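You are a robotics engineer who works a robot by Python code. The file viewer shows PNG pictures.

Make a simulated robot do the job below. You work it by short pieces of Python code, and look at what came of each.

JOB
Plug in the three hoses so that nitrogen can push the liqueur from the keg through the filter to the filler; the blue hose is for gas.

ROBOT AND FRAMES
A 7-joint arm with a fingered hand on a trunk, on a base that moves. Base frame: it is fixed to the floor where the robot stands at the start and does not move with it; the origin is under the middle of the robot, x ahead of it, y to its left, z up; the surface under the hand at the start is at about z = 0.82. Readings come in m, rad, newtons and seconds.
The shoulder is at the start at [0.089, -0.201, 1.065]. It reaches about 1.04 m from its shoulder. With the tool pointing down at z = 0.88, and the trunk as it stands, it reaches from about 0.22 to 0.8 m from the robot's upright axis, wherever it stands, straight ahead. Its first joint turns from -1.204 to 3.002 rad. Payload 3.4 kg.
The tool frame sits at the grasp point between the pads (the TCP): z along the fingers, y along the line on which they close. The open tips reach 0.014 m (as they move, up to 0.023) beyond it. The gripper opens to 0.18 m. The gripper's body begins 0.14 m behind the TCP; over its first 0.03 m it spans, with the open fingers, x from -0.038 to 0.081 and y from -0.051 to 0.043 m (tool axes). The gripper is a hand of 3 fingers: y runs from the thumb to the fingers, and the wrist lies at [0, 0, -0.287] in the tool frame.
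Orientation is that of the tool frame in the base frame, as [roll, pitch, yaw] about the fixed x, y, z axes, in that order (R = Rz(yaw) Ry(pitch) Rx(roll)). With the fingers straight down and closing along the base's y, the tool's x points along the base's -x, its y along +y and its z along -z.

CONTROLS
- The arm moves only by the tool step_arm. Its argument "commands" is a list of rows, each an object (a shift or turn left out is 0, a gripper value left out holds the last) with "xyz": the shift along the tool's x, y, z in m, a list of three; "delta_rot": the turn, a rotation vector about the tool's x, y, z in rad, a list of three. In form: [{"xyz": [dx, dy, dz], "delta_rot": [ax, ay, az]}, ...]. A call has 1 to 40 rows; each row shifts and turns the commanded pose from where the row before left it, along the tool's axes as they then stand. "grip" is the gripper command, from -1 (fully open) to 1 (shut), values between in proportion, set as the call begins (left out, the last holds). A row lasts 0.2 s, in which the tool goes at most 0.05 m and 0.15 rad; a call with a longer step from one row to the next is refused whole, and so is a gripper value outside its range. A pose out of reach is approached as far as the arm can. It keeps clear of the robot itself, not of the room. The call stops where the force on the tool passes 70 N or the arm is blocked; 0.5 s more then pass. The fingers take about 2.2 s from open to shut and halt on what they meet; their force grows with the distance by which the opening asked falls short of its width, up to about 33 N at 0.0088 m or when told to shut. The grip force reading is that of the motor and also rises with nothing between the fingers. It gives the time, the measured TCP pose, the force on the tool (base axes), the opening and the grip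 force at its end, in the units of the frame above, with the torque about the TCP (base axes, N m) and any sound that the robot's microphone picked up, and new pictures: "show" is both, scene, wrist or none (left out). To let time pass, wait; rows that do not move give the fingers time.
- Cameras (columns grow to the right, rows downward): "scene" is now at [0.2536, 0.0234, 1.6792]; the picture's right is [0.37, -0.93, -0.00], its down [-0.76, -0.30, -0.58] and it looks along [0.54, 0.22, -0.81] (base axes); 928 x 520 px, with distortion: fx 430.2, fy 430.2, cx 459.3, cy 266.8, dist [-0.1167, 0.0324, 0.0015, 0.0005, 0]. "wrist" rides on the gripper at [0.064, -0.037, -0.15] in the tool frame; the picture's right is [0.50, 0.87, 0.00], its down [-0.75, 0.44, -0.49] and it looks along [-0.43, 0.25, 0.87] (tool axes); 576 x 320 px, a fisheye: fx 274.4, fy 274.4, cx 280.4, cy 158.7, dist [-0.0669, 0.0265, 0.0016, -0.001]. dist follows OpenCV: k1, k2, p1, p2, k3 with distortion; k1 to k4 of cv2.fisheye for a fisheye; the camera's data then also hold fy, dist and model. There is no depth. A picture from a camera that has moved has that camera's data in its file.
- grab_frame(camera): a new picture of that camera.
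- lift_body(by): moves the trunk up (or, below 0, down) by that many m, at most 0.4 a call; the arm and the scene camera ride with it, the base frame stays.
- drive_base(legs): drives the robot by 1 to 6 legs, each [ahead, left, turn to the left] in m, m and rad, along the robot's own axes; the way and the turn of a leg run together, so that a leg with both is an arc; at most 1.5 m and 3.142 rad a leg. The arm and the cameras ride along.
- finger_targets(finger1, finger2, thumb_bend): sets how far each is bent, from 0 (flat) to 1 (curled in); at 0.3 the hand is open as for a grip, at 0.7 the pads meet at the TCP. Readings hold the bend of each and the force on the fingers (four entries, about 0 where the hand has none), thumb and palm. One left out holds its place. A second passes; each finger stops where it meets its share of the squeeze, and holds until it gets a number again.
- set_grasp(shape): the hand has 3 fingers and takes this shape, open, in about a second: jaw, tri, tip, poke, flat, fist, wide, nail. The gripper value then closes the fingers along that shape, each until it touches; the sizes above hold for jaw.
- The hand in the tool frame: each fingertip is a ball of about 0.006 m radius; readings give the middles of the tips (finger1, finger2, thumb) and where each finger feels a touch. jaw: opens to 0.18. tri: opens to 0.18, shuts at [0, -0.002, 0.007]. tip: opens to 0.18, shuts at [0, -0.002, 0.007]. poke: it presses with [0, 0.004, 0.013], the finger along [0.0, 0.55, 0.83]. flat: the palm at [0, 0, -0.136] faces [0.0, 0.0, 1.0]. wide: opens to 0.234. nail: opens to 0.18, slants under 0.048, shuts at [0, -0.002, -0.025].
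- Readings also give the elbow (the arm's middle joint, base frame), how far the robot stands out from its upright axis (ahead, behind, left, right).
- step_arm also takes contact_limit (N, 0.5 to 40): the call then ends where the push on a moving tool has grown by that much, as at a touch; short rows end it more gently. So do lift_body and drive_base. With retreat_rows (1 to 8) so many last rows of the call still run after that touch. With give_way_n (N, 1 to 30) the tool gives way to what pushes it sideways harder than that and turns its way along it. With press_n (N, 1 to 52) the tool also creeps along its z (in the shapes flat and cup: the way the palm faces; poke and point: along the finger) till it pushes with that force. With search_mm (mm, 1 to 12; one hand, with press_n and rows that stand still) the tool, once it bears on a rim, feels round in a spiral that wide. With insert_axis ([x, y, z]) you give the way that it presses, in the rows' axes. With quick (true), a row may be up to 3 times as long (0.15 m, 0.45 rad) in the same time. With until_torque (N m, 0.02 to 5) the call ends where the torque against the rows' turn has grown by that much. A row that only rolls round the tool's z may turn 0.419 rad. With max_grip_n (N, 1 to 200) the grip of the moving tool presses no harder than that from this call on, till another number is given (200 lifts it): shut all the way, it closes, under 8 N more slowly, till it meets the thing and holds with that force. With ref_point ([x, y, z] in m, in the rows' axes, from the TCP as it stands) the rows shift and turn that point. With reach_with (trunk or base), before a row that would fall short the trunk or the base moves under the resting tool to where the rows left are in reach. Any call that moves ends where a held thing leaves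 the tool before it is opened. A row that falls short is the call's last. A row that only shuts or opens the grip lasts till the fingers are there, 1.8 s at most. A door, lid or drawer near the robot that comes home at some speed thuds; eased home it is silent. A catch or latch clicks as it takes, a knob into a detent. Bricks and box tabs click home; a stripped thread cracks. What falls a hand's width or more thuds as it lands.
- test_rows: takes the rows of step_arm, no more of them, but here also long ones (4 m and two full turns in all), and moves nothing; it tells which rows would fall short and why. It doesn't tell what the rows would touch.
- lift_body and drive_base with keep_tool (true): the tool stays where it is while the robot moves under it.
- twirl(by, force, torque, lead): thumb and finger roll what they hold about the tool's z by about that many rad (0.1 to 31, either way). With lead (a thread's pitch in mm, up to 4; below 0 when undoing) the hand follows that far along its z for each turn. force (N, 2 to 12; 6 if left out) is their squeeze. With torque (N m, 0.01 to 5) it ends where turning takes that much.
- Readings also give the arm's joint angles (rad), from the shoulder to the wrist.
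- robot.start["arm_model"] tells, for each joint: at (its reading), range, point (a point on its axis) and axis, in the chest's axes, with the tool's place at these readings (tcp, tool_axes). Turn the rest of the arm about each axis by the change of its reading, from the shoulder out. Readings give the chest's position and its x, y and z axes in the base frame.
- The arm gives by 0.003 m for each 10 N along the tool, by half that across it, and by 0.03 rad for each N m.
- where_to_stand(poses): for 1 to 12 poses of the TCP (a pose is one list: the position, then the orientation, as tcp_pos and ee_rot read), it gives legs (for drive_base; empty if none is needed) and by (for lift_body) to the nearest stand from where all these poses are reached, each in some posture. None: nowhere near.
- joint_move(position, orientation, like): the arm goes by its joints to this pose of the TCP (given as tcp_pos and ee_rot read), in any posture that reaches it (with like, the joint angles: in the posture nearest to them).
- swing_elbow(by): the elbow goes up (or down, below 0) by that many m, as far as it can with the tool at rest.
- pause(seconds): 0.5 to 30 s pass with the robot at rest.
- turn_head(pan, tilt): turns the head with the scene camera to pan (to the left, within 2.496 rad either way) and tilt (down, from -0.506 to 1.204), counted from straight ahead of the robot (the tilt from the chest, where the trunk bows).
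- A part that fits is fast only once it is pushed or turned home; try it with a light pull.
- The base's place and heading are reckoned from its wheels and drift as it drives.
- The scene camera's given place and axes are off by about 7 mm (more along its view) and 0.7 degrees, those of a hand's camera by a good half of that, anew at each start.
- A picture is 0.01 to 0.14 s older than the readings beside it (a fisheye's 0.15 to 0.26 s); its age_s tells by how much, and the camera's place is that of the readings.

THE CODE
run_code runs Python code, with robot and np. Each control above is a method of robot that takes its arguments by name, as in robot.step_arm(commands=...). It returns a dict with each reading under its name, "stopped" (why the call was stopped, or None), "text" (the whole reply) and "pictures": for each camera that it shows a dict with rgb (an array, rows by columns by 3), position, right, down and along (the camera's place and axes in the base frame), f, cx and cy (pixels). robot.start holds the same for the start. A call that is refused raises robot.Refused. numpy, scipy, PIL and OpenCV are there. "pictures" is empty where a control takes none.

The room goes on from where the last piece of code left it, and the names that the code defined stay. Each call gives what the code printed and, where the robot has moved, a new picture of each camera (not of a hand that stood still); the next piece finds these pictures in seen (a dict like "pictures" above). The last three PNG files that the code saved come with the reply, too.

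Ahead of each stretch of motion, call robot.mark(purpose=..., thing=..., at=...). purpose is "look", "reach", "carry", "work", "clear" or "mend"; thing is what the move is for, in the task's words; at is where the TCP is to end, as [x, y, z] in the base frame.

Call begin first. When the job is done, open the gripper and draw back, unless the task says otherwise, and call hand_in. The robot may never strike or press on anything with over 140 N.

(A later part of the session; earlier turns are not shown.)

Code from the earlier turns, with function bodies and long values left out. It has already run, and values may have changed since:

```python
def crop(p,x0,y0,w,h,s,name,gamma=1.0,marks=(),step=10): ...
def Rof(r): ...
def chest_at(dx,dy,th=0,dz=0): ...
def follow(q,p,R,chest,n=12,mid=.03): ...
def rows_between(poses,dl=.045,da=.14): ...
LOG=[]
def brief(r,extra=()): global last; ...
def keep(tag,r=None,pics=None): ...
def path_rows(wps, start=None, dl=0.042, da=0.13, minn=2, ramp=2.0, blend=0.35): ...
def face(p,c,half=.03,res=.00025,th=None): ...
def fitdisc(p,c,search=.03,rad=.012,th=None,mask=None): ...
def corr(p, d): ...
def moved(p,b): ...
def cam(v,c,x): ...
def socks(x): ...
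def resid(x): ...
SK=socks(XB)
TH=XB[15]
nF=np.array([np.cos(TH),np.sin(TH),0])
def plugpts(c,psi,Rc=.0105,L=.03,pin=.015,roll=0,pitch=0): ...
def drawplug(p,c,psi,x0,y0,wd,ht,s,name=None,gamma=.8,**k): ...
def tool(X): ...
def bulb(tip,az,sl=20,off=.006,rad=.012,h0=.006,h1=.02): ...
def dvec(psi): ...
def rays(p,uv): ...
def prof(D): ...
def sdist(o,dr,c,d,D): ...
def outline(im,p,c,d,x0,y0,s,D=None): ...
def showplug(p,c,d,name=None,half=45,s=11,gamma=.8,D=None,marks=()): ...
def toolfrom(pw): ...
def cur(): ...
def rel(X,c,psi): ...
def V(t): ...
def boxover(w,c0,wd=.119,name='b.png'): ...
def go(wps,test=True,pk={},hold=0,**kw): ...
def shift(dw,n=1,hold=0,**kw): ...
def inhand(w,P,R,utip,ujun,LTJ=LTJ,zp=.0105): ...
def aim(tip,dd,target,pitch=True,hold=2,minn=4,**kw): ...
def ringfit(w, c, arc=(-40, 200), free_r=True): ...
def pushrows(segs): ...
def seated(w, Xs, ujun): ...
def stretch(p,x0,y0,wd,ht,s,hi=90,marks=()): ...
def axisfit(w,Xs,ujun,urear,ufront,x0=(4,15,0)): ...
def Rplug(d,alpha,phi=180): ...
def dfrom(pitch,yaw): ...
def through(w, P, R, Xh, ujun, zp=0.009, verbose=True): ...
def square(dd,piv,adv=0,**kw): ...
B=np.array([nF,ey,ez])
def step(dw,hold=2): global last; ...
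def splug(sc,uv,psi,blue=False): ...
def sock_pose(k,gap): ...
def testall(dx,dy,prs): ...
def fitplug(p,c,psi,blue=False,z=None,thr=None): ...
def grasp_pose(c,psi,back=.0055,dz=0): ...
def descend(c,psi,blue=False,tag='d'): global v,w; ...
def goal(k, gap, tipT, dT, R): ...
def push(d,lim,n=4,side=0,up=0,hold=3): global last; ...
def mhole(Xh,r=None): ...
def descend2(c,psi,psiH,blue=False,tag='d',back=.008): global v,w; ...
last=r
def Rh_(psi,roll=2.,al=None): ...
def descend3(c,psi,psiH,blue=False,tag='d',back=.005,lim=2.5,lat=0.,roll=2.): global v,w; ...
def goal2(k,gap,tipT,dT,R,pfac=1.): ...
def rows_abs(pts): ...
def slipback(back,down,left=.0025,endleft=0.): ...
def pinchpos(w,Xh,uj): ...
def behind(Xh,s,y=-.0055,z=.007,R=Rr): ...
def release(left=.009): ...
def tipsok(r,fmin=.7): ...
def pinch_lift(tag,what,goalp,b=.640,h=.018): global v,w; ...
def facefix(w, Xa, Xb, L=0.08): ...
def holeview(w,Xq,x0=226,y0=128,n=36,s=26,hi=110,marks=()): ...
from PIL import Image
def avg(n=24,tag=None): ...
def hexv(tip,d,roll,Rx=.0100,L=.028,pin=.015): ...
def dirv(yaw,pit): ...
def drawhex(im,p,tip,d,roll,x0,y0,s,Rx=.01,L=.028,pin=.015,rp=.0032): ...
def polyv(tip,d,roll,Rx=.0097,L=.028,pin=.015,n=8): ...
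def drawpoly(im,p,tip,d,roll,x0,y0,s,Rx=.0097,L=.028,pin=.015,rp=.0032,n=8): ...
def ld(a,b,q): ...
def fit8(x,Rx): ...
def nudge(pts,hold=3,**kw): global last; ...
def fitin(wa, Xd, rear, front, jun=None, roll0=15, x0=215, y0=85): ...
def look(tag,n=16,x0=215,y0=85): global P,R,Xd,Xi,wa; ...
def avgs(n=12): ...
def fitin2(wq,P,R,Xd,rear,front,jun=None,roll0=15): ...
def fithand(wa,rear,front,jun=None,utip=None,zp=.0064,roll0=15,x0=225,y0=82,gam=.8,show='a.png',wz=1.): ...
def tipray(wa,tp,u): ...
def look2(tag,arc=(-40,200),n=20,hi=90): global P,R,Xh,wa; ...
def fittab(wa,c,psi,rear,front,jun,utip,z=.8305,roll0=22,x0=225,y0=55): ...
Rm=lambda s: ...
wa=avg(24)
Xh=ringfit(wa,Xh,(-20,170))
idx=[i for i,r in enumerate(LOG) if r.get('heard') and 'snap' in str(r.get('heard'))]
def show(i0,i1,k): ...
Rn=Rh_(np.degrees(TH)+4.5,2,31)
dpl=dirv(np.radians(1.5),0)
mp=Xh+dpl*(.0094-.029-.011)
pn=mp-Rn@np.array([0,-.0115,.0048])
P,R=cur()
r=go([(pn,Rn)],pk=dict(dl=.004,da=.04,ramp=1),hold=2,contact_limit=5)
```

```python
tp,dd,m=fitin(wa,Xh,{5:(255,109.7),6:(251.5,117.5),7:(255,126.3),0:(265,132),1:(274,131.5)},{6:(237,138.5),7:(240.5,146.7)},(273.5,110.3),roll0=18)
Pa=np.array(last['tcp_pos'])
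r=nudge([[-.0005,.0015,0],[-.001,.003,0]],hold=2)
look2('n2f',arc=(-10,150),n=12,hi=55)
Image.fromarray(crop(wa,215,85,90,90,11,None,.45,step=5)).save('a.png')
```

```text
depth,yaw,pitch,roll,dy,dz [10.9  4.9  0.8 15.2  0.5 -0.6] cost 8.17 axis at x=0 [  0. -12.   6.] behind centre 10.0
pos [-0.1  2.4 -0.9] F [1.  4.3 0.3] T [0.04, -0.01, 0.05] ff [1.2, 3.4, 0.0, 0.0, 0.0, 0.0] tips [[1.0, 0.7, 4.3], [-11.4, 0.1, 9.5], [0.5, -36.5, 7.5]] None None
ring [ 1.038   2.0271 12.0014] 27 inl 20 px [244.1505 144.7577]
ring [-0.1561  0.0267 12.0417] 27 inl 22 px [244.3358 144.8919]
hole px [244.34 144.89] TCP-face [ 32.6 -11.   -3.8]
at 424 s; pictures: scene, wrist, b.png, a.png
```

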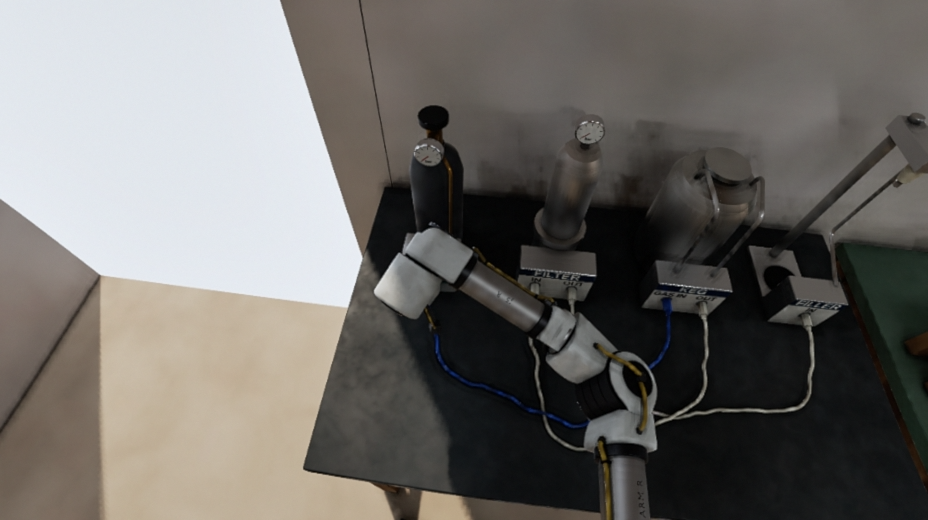

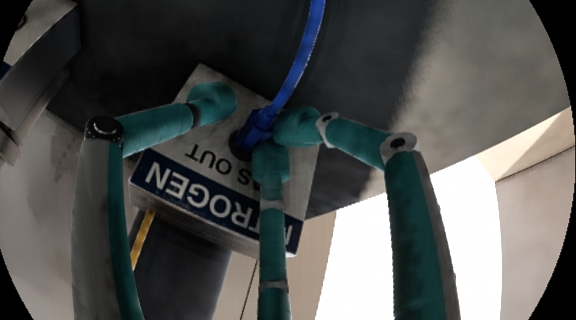

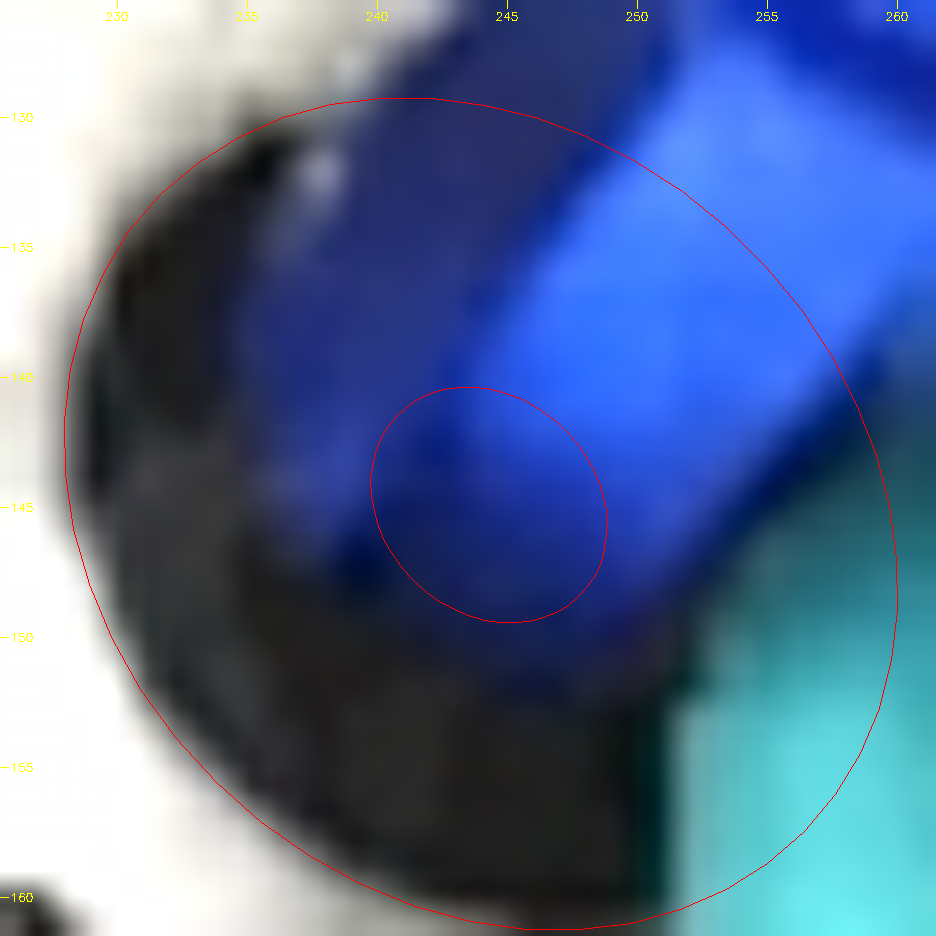

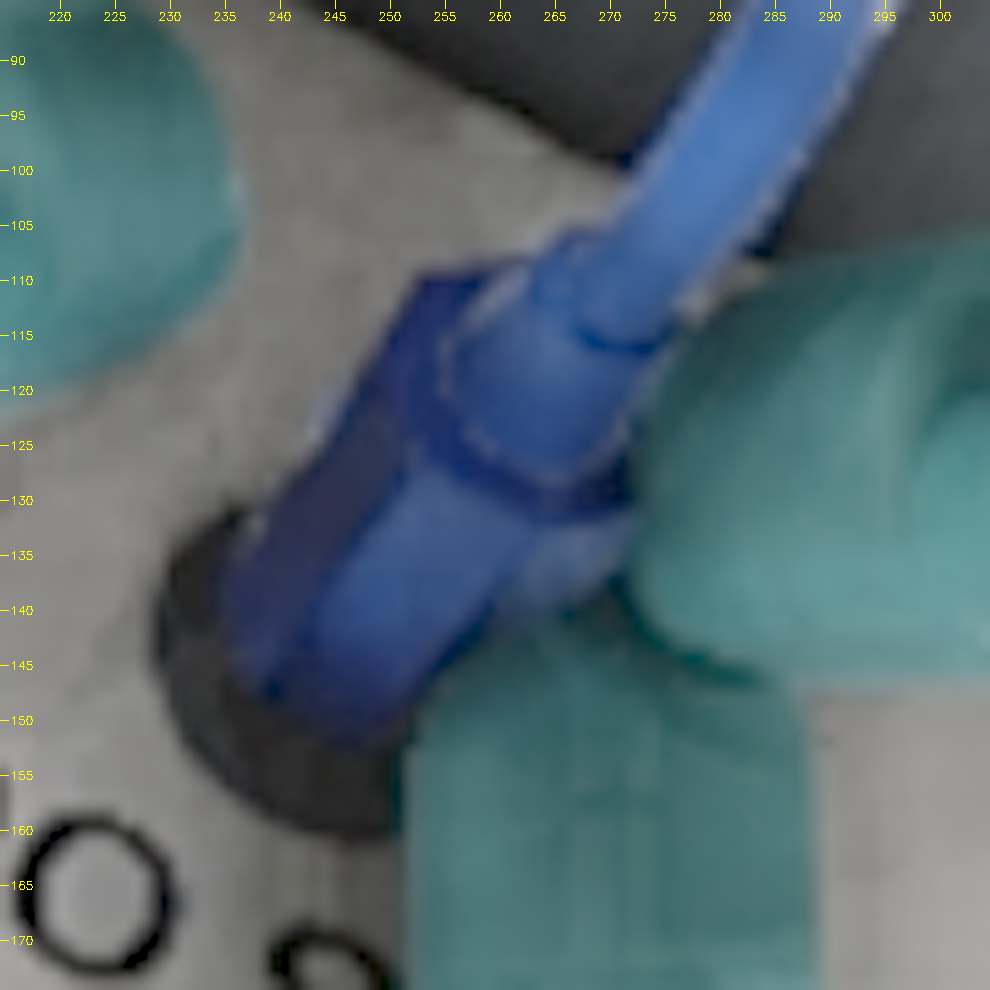

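```python
r=nudge([[0,.002,0],[0,.004,0]],hold=2)
look2('n2g',arc=(-10,150),n=12,hi=55)
Image.fromarray(crop(wa,215,85,90,90,11,None,.45,step=5)).save('a.png')
```

```text
pos [ 1.6  1.5 -2.8] F [-0.3 -0.4  0.2] T [-0.02, 0.0, 0.05] ff [0.1, 0.0, 0.0, 0.0, 0.1, 0.1] tips [[6.7, 4.0, 9.0], [-5.8, 4.0, 7.9], [-0.8, -31.7, 6.2]] stopped in row 4: the held thing left the tool; the commanded pose is now the measured one None
ring [-1.1914 -2.0119 12.2332] 27 inl 25 px [243.6751 145.2665]
ring [ 0.0719  0.1812 12.1075] 27 inl 25 px [243.5027 145.4292]
hole px [243.5  145.43] TCP-face [ 32.3 -11.6  -2.9]
at 425 s; pictures: scene, wrist, b.png, a.png
```

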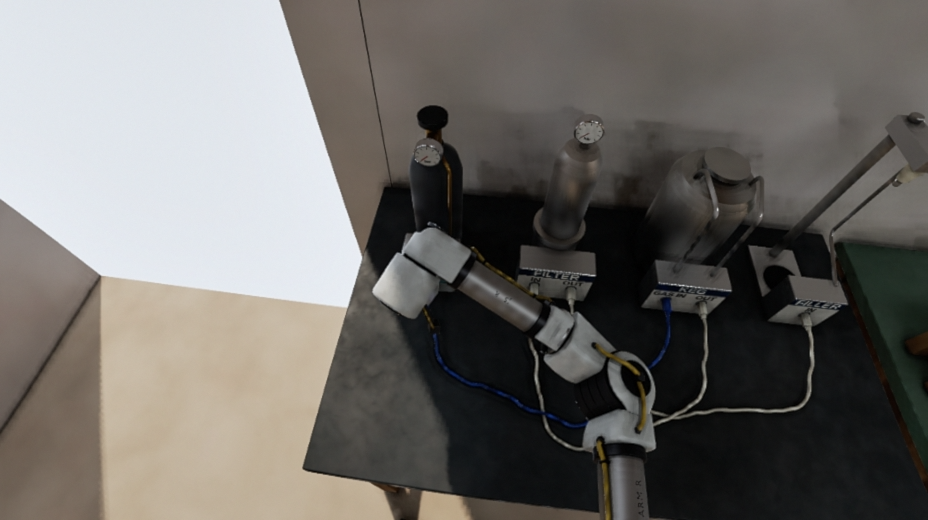

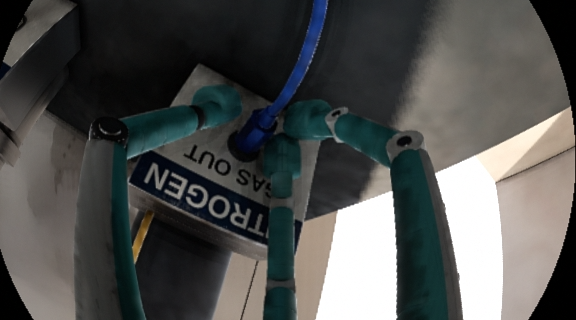

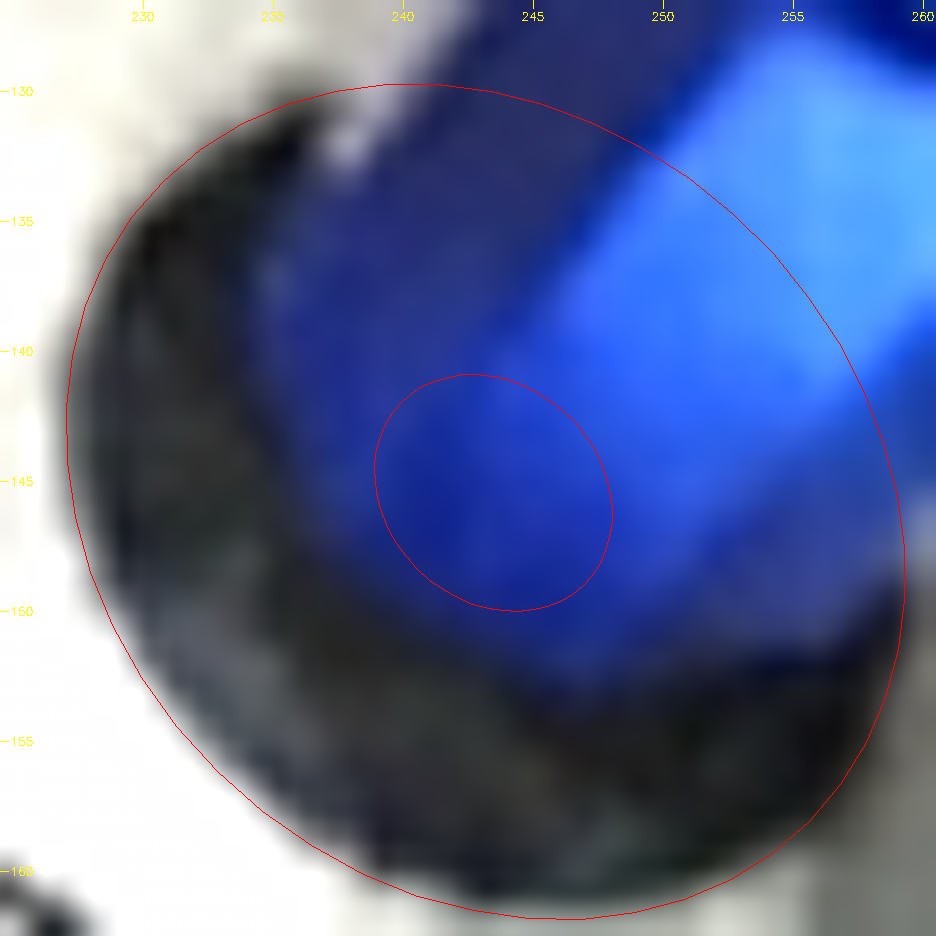

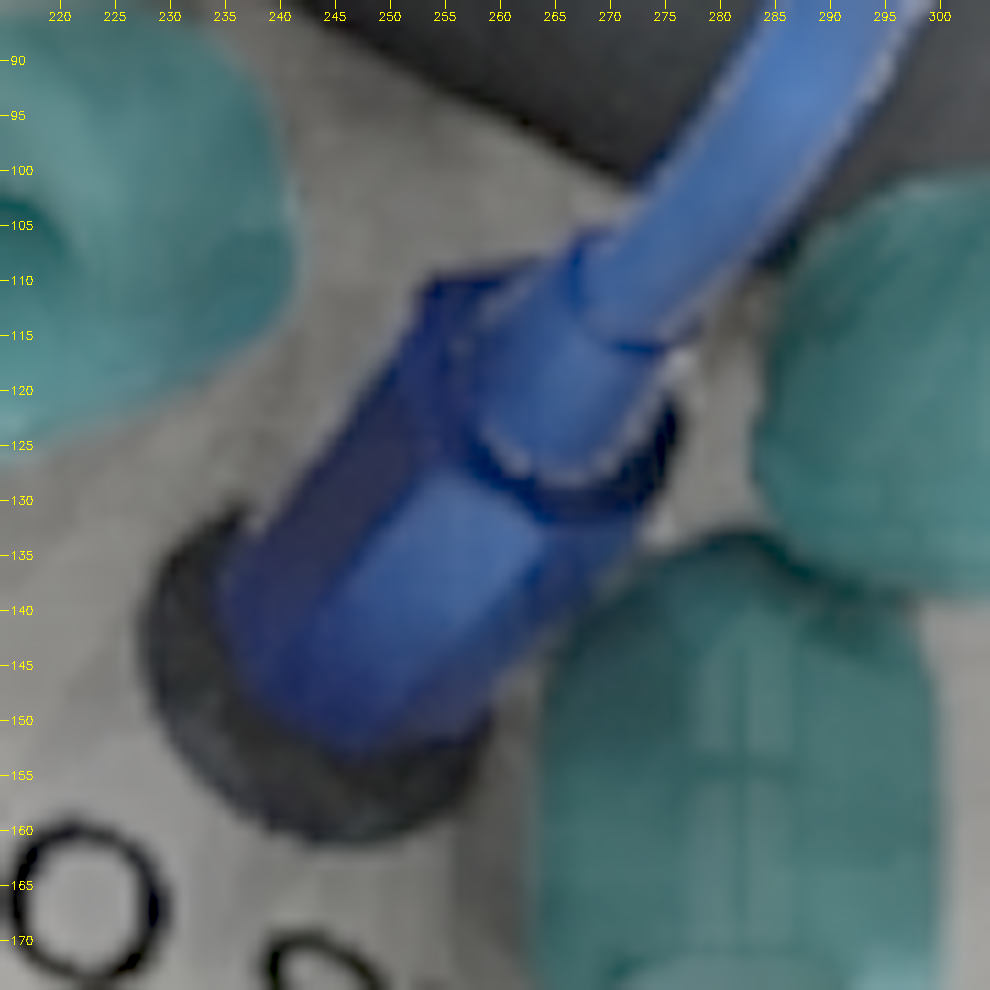

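```python
tp,dd,m=fitin(wa,Xh,{5:(253.5,109.7),6:(250.5,117.5),7:(254,126.8),0:(264,132.6),1:(273,132.2),2:(276.7,123.5)},{6:(234,139),7:(237.7,147.5),0:(246.8,153),1:(256.5,151.7)},(272.5,110.3),roll0=18)
T=P+np.array(last['fingertips'])@R.T
cb=tp-dd*.029
print(rel(T,cb,np.degrees(np.arctan2(dd[1],dd[0]))))
```

```text
depth,yaw,pitch,roll,dy,dz [10.1  2.6  1.2 17.8  0.2 -0.8] cost 8.94 axis at x=0 [  0.  -13.    4.6] behind centre 10.2
[[-14.0513  17.1389  -6.9089]
 [ -3.8854  17.1592   0.4474]
 [ -8.24   -18.6025  -1.6783]]
at 425 s; pictures: a.png
```

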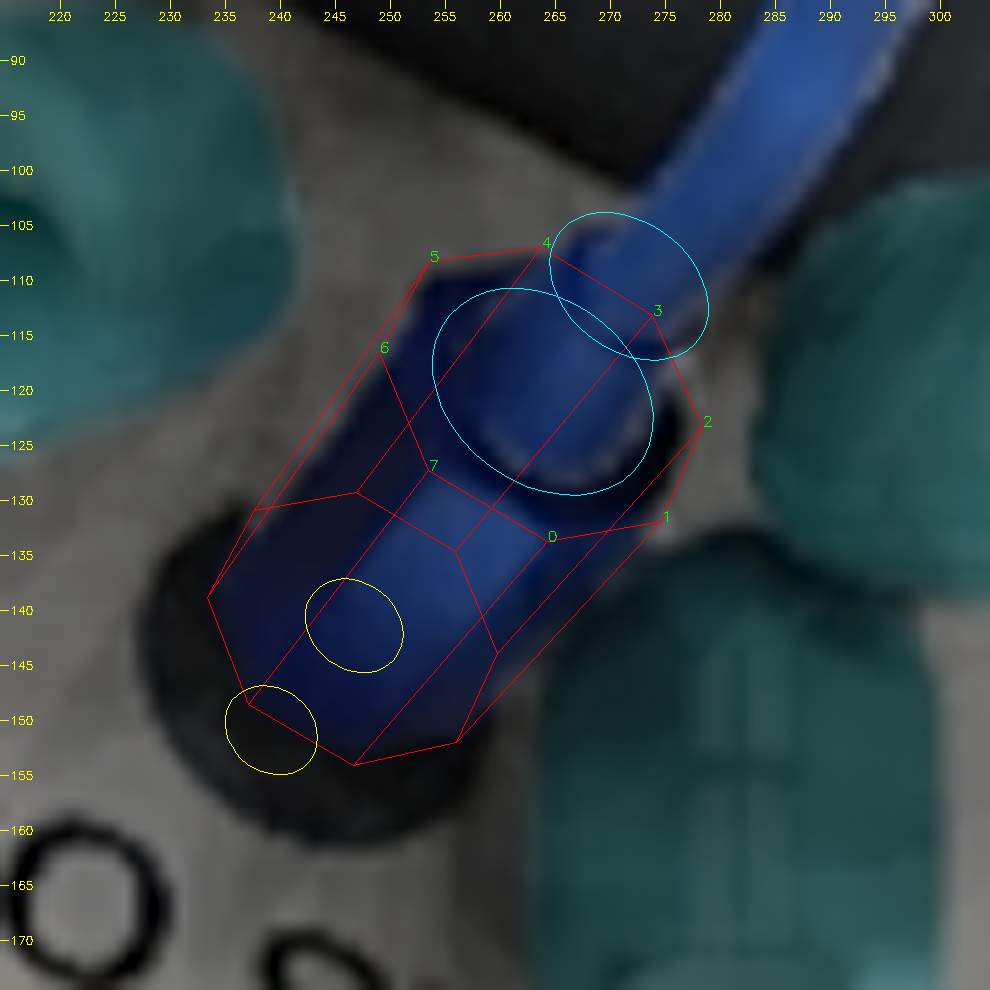

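```python
Pa=np.array(last['tcp_pos'])
r=nudge([[-.0005,-.0012,.0002],[-.001,-.0025,.0004]],hold=1)
r=robot.finger_targets(thumb_bend=.68);brief(r);mhole(Xh)
look2('n2h',arc=(-10,150),n=12,hi=55)
Image.fromarray(crop(wa,215,85,90,90,11,None,.45,step=5)).save('a.png')
```

```text
pos [-2.5 -0.9  1.6] F [0.3 0.3 0.4] T [0.02, 0.0, -0.01] ff [0.0, 0.9, 0.0, 0.1, 0.0, 0.1] tips [[6.0, 3.7, 7.5], [-5.5, 3.4, 7.6], [-0.8, -31.7, 6.2]] None None
{'stopped': None, 't': 427.6, 'tcp_pos': [0.7696, 0.6241, 0.8758], 'ee_rot': [3.112, 0.537, -3.065], 'force': [-3.0, -5.1, 0.8], 'torque': [-0.07, 0.05, 0.01], 'finger_gap': 0.0057, 'gripper_force': 15.5, 'bend': [0.69, 0.68, 0.68], 'finger forces': [2.3, 9.5, 0.0, 0.0, 18.7, 0.0], 'fingertips': [[0.0054, 0.0042, 0.0077], [-0.0076, 0.0082, 0.0072], [-0.0003, -0.0149, 0.0088]], 'joint angles': [1.662, 0.079, -1.148, 1.417, -2.272, 1.691, 2.632]}
  + mean force [-1.7, -2.33, 0.46]
  + touch [[0.0016, 0.0038, 0.0098], [-0.0066, 0.0037, 0.0077], [0.0007, -0.0125, 0.0092]]
M about hole [-0.057  0.061  0.098]
ring [-0.2115 -0.124  12.1328] 27 inl 24 px [249.4124 149.4629]
ring [-0.0472 -0.0304 12.1451] 27 inl 20 px [249.4842 149.4588]
hole px [249.48 149.46] TCP-face [34.1 -6.3 -3.4]
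at 428 s; pictures: scene, wrist, b.png, a.png
```

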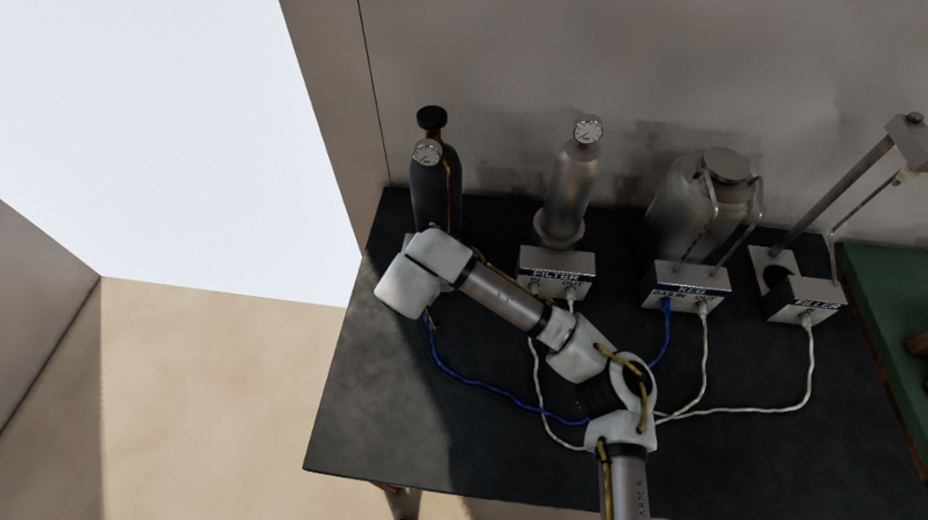

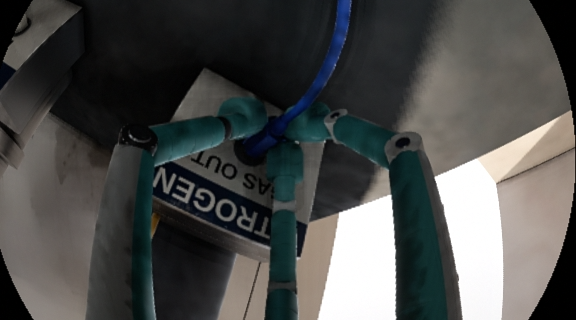

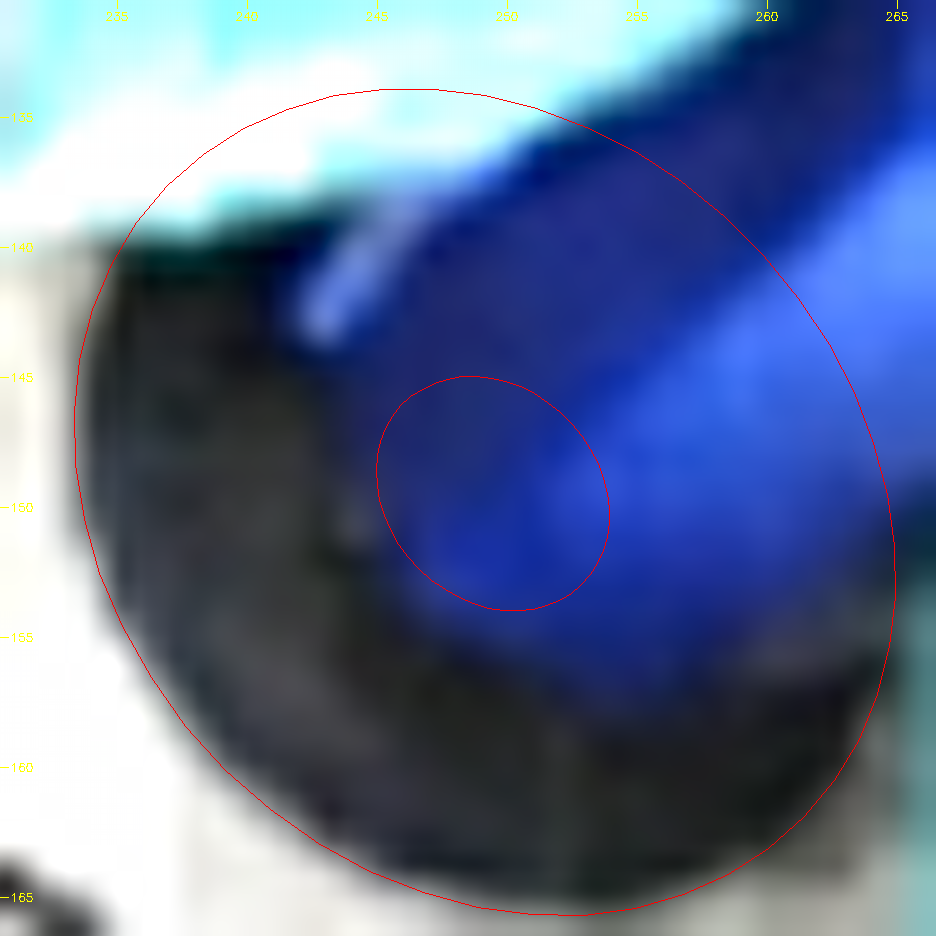

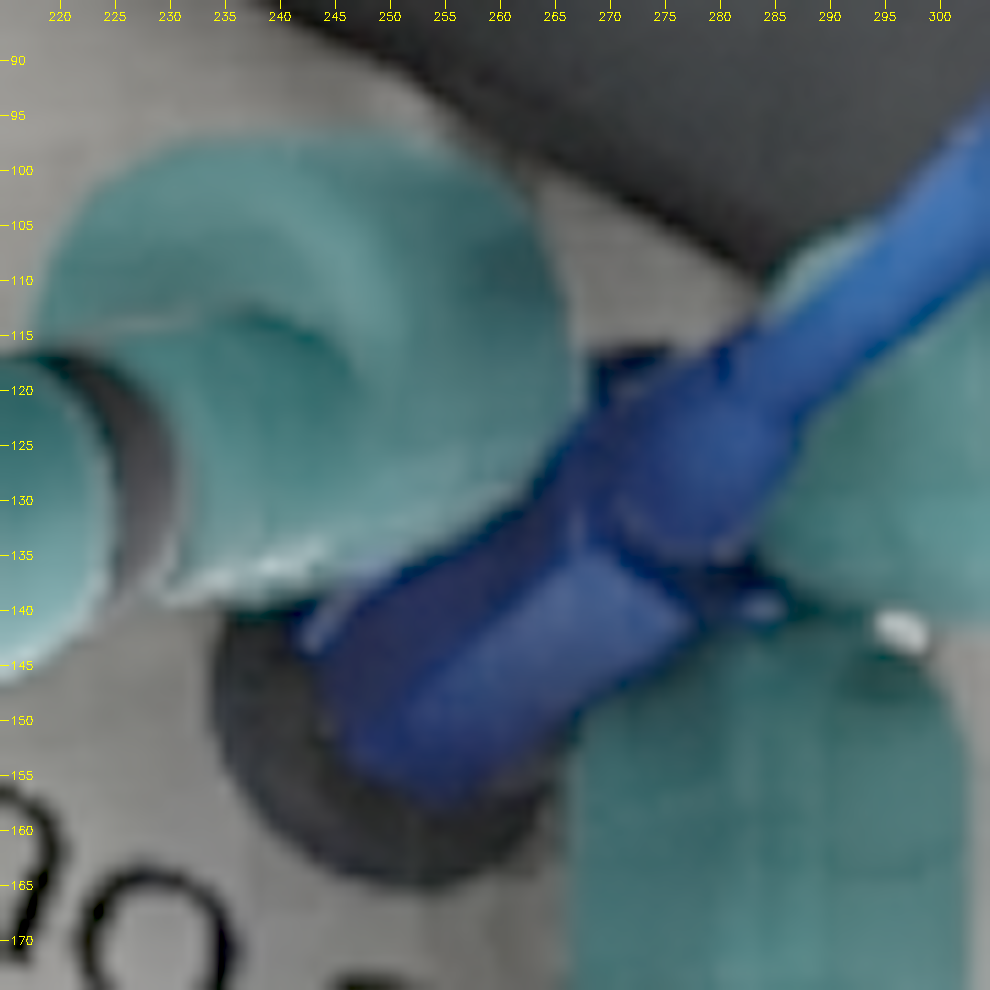

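```python
Pa=np.array(last['tcp_pos'])
robot.mark(purpose="work",thing="press blue hose plug home in NITROGEN GAS OUT",at=[float(x) for x in Pa+nF*.008])
r=nudge([[.001,-.001,.0005],[.002,-.002,.001],[.0035,-.0026,.0015],[.005,-.003,.002]],contact_limit=11);mhole(Xh)
look2('n2i',arc=(-10,120),n=12,hi=55)
Image.fromarray(crop(wa,215,85,90,90,11,None,.45,step=5)).save('a.png')
```

```text
pos [ 3.2 -0.4  4.7] F [-6.9 -1.9  0.7] T [-0.01, -0.02, -0.05] ff [3.3, 5.3, 0.0, 0.0, 9.6, 0.0] tips [[9.7, 5.0, 9.2], [-7.4, 6.9, 6.9], [0.6, -16.0, 10.6]] None None
M about hole [ 0.01  -0.058  0.042]
ring [ 2.4569  1.1595 12.0178] 22 inl 15 px [251.7716 144.5809]
ring [ 0.0377 -0.0681 12.0755] 22 inl 18 px [251.7535 144.4786]
hole px [251.75 144.48] TCP-face [32.3 -6.4 -6.8]
at 430 s; pictures: scene, wrist, b.png, a.png
```

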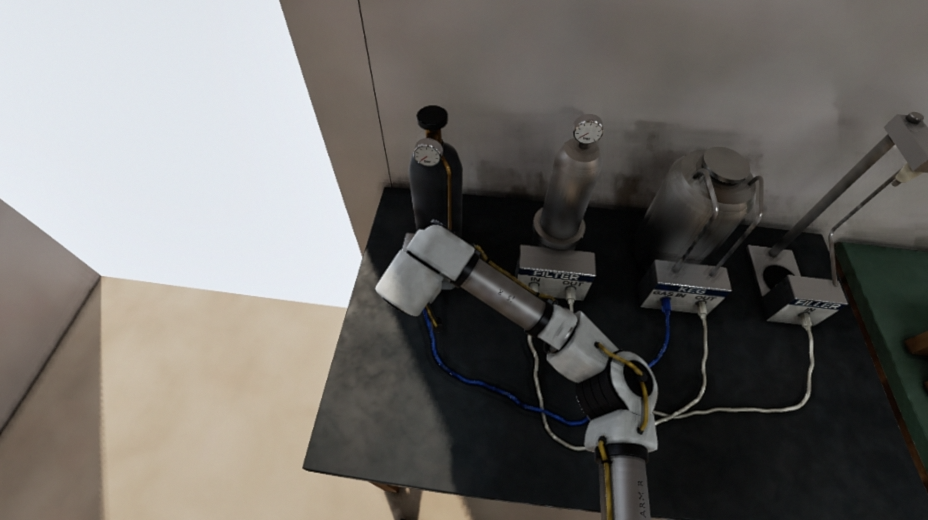

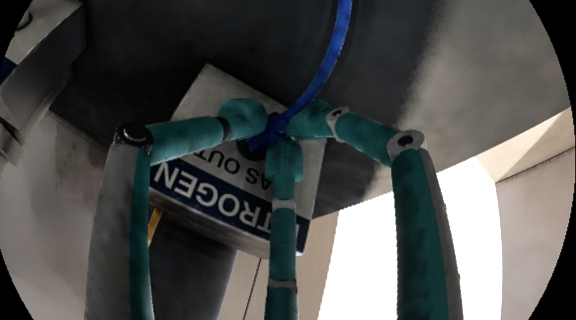

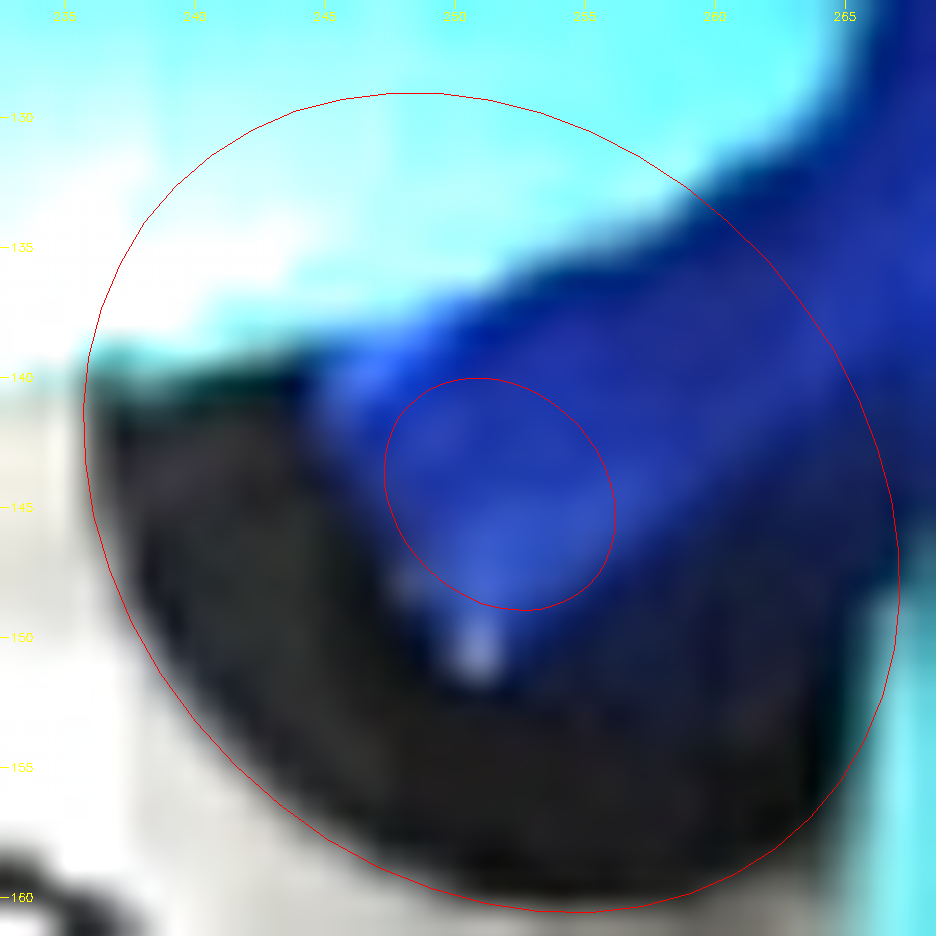

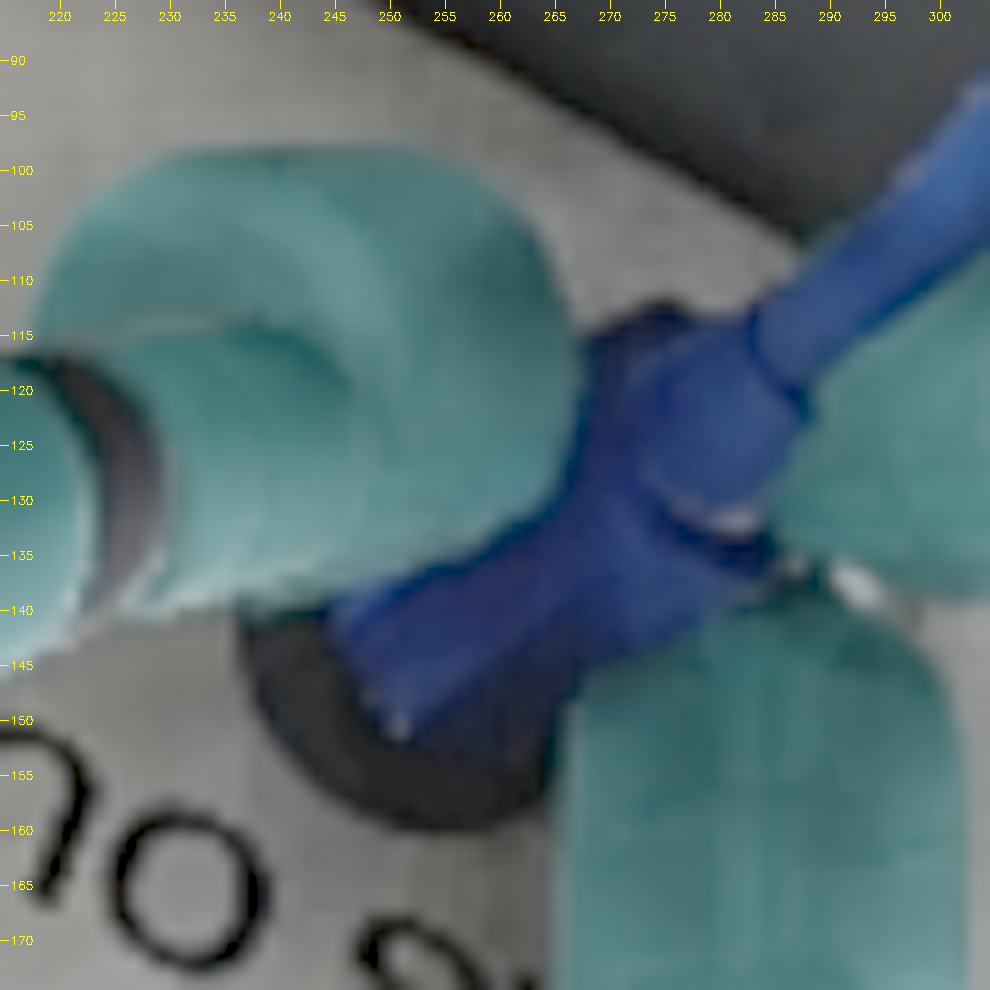

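```python
tp,dd,m=fitin(wa,Xh,{4:(275,111.5),0:(283,137)},{6:(244.3,141),7:(250.7,151.5)},(287.5,115.5),roll0=35)
T=P+np.array(last['fingertips'])@R.T
cb=tp-dd*.029
print(rel(T,cb,np.degrees(np.arctan2(dd[1],dd[0]))))
print(last['touch'],last['bend'])
```

```text
depth,yaw,pitch,roll,dy,dz [ 9.4 -3.9  0.4 33.7  0.4 -0.1] cost 3.47 axis at x=0 [ 0.  -4.5  8.1] behind centre 8.3
[[-17.3352   8.5012  -5.6777]
 [ -4.1619  11.939    5.0905]
 [ -6.0097 -11.2258  -2.7884]]
[[0.0048, 0.004, 0.0111], [-0.0085, 0.0031, 0.013], [0.0008, -0.0121, 0.0103]] [0.68, 0.69, 0.68]
at 430 s; pictures: a.png
```

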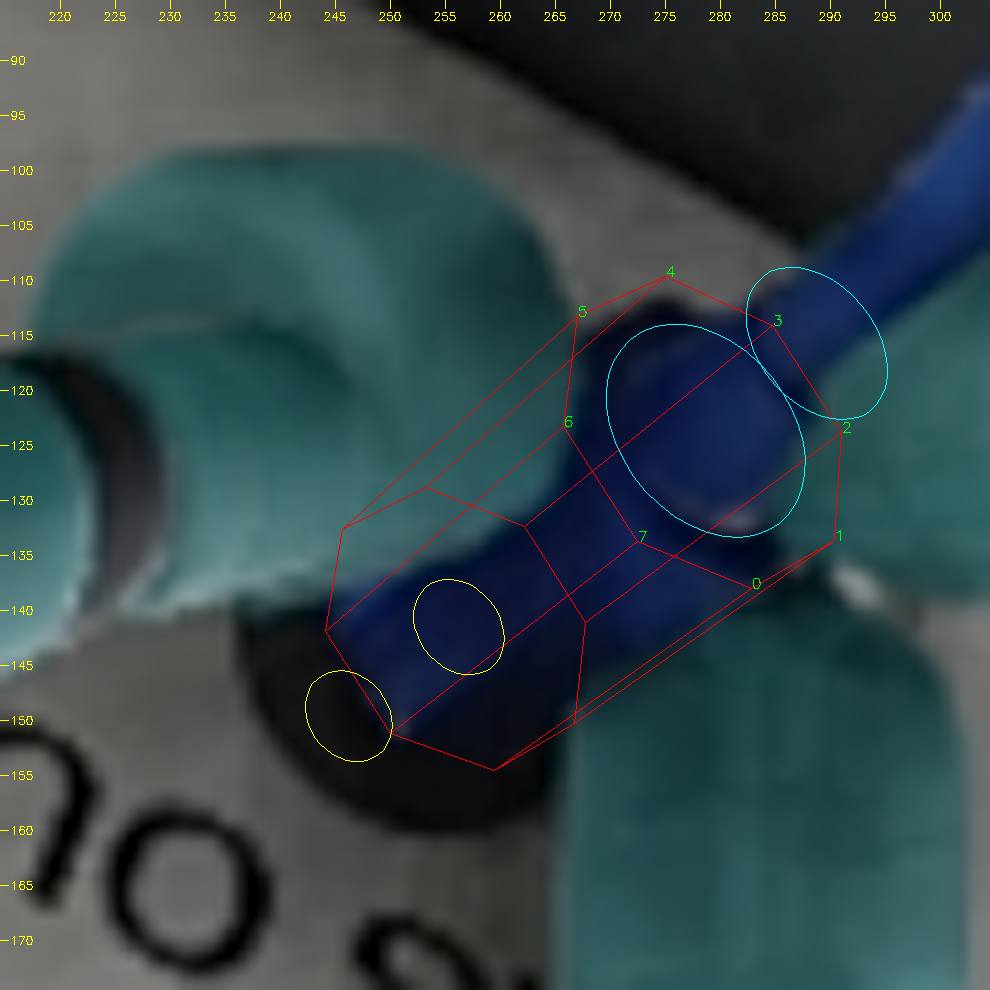

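```python
r=nudge([[.0003,-.001,-.0013],[.001,-.002,-.0026],[.0022,-.0025,-.003],[.0035,-.003,-.003]],contact_limit=9);mhole(Xh)
print(last['touch'])
look2('n2j',arc=(-10,120),n=12,hi=55)
Image.fromarray(crop(wa,215,85,90,90,11,None,.45,step=5)).save('a.png')
```

```text
pos [ 4.3 -2.1  6. ] F [-10.4   0.4   6. ] T [0.0, -0.03, 0.08] ff [6.1, 9.6, 0.0, 0.0, 9.2, 0.1] tips [[8.9, 6.4, 7.5], [-7.4, 7.5, 9.7], [0.0, -13.0, 5.8]] stopped in row 7: the force on the tool changed by as much as was asked; the commanded pose now lies on the row's line, as far along as the tool got None
M about hole [0.029 0.057 0.125]
[[0.0048, 0.0047, 0.009], [-0.0076, 0.0041, 0.0126], [0.0002, -0.0094, 0.0064]]
ring [-3.3647 -0.6275 11.7166] 20 inl 17 px [256.2212 144.5361]
ring [-0.2596 -0.312  12.064 ] 19 inl 17 px [256.6665 144.3512]
hole px [256.67 144.35] TCP-face [31.  -3.1 -7.9]
at 432 s; pictures: scene, wrist, b.png, a.png
```

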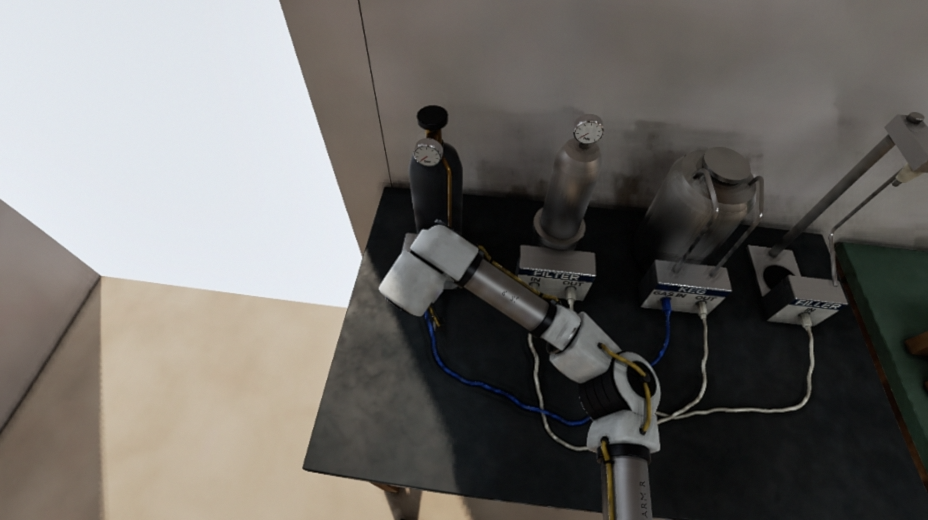

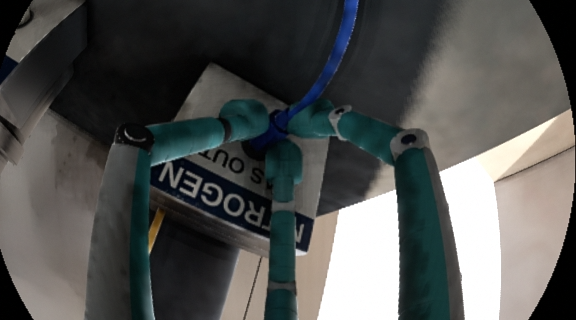

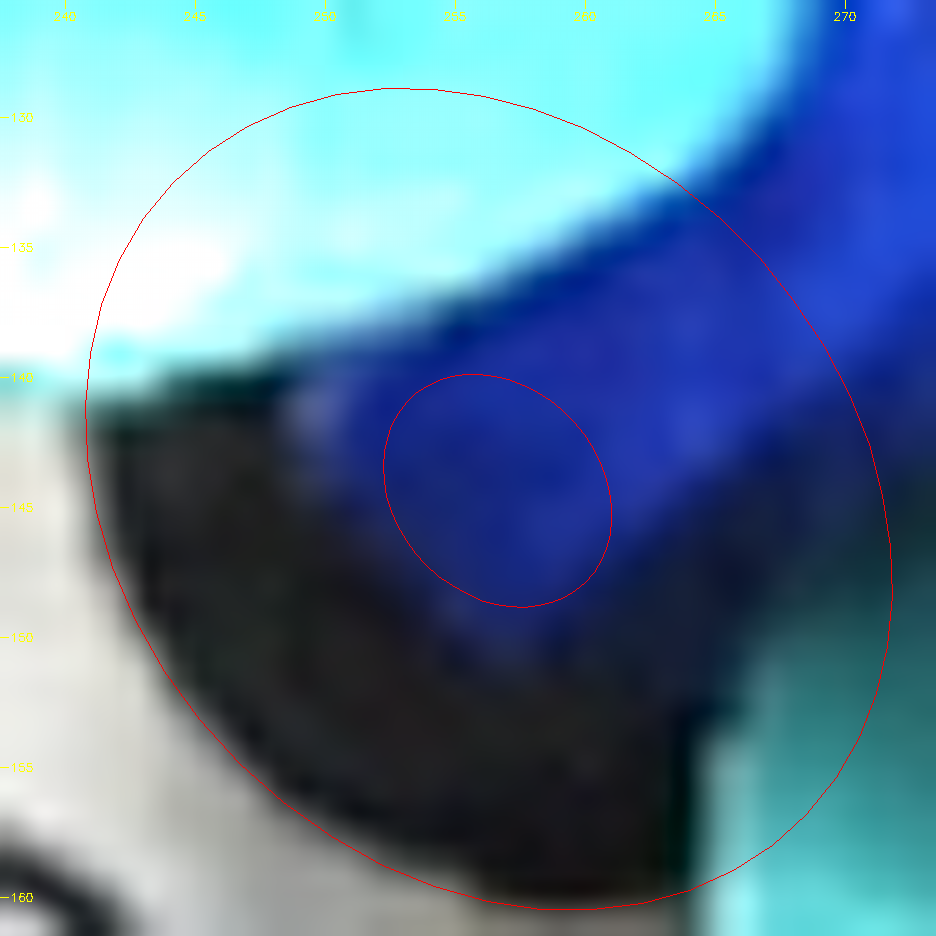

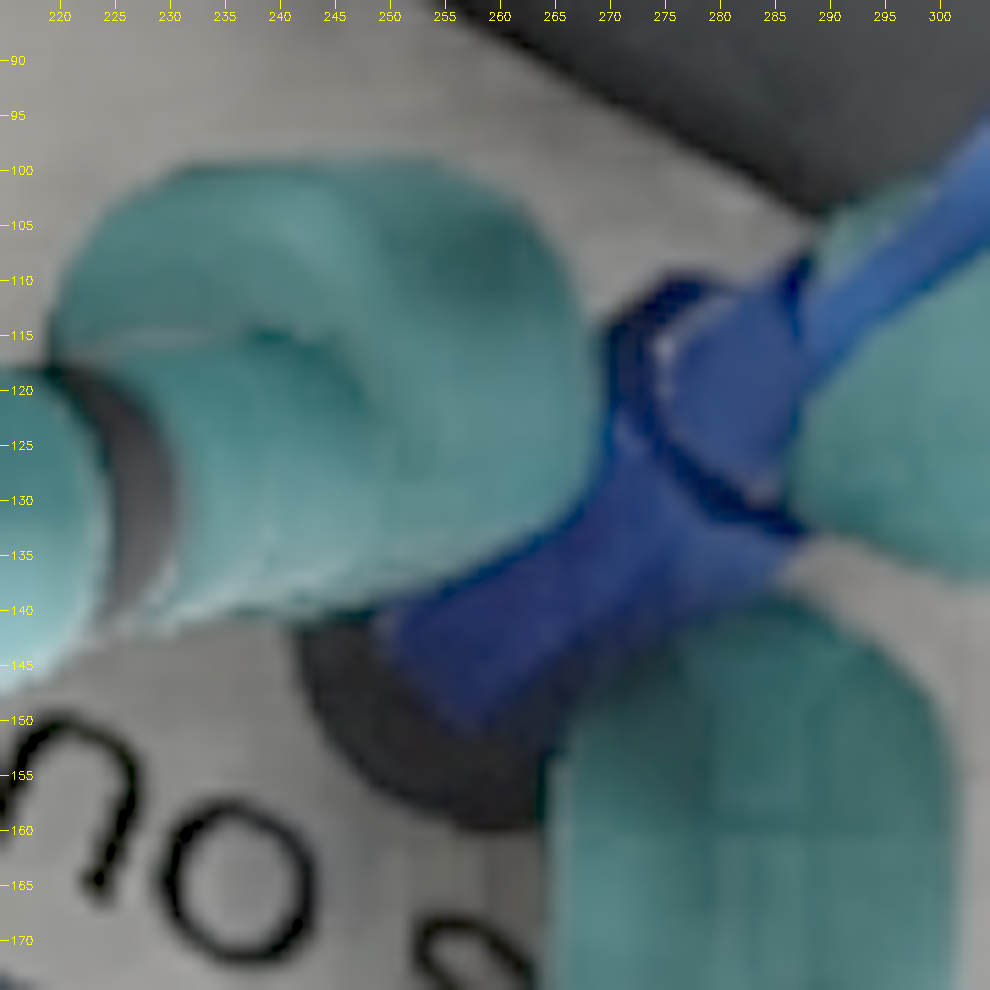

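```python
Rn=Rh_(np.degrees(TH)+4.5,2,31)
def at(f,l,u): return Xh-B.T@np.array([f,l,u])*1e-3
Xh=np.array([0.8044,0.6180,0.8730]);print(Xh)
robot.mark(purpose="mend",thing="blue hose plug (deeper grip)",at=[float(x) for x in at(34,-10,-2)])
r=robot.finger_targets(thumb_bend=.595);brief(r)
P,R=cur();print((B@(Xh-P)*1e3).round(1))
r=go([(at(34.5,-13.5,-5),Rn),(at(34.5,-12.5,-1.8),Rn)],pk=dict(dl=.003,da=.04,ramp=1),hold=2)
look2('n2k',arc=(-10,150),n=12,hi=55)
Image.fromarray(crop(wa,215,85,90,90,11,None,.45,step=5)).save('a.png')
```

```text
[0.8044 0.618  0.873 ]
{'stopped': None, 't': 433.5, 'tcp_pos': [0.7738, 0.6234, 0.8795], 'ee_rot': [3.102, 0.539, -3.06], 'force': [-0.4, 3.3, 1.8], 'torque': [0.04, -0.03, 0.01], 'finger_gap': 0.022, 'gripper_force': 1.5, 'bend': [0.69, 0.65, 0.59], 'finger forces': [3.5, 0.0, 0.1, 0.0, 0.1, 0.0], 'fingertips': [[0.0041, 0.0079, 0.0075], [-0.0098, 0.0147, 0.0105], [-0.0001, -0.0287, 0.006]], 'joint angles': [1.663, 0.093, -1.14, 1.419, -2.265, 1.679, 2.613]}
  + mean force [-2.25, 5.87, 3.06]
  + touch [[0.0042, 0.0025, 0.0087], None, None]
[29.9 -5.7 -7.5]
{'stopped': None, 't': 435.7, 'tcp_pos': [0.768, 0.6287, 0.8745], 'ee_rot': [3.104, 0.538, -3.058], 'force': [-1.1, 0.4, -0.1], 'torque': [-0.01, 0.01, -0.01], 'finger_gap': 0.0186, 'gripper_force': 0.6, 'bend': [0.69, 0.7, 0.59], 'finger forces': [0.1, 1.3, 0.0, 0.0, 0.0, 0.0], 'fingertips': [[0.0055, 0.0029, 0.008], [-0.0053, 0.0029, 0.0077], [0.0006, -0.03, 0.007]], 'joint angles': [1.655, 0.079, -1.148, 1.422, -2.274, 1.681, 2.628]}
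  + mean force [0.44, 0.88, -0.05]
  + touch [None, [-0.0032, -0.0012, 0.0069], None]
  + joints allow a turn about the tool's z of [0.698, -5.76]
rows 6 err mm [-1.5876 -0.9015 -0.3   ] deg [-0.1659  0.1405 -0.0865]
ring [-0.9907  0.0894 11.9936] 27 inl 26 px [241.961  150.1173]
ring [-0.0026 -0.0581 11.9938] 27 inl 24 px [241.9902 150.0505]
hole px [241.99 150.05] TCP-face [ 33.9 -10.8  -0.1]
at 436 s; pictures: scene, wrist, b.png, a.png
```

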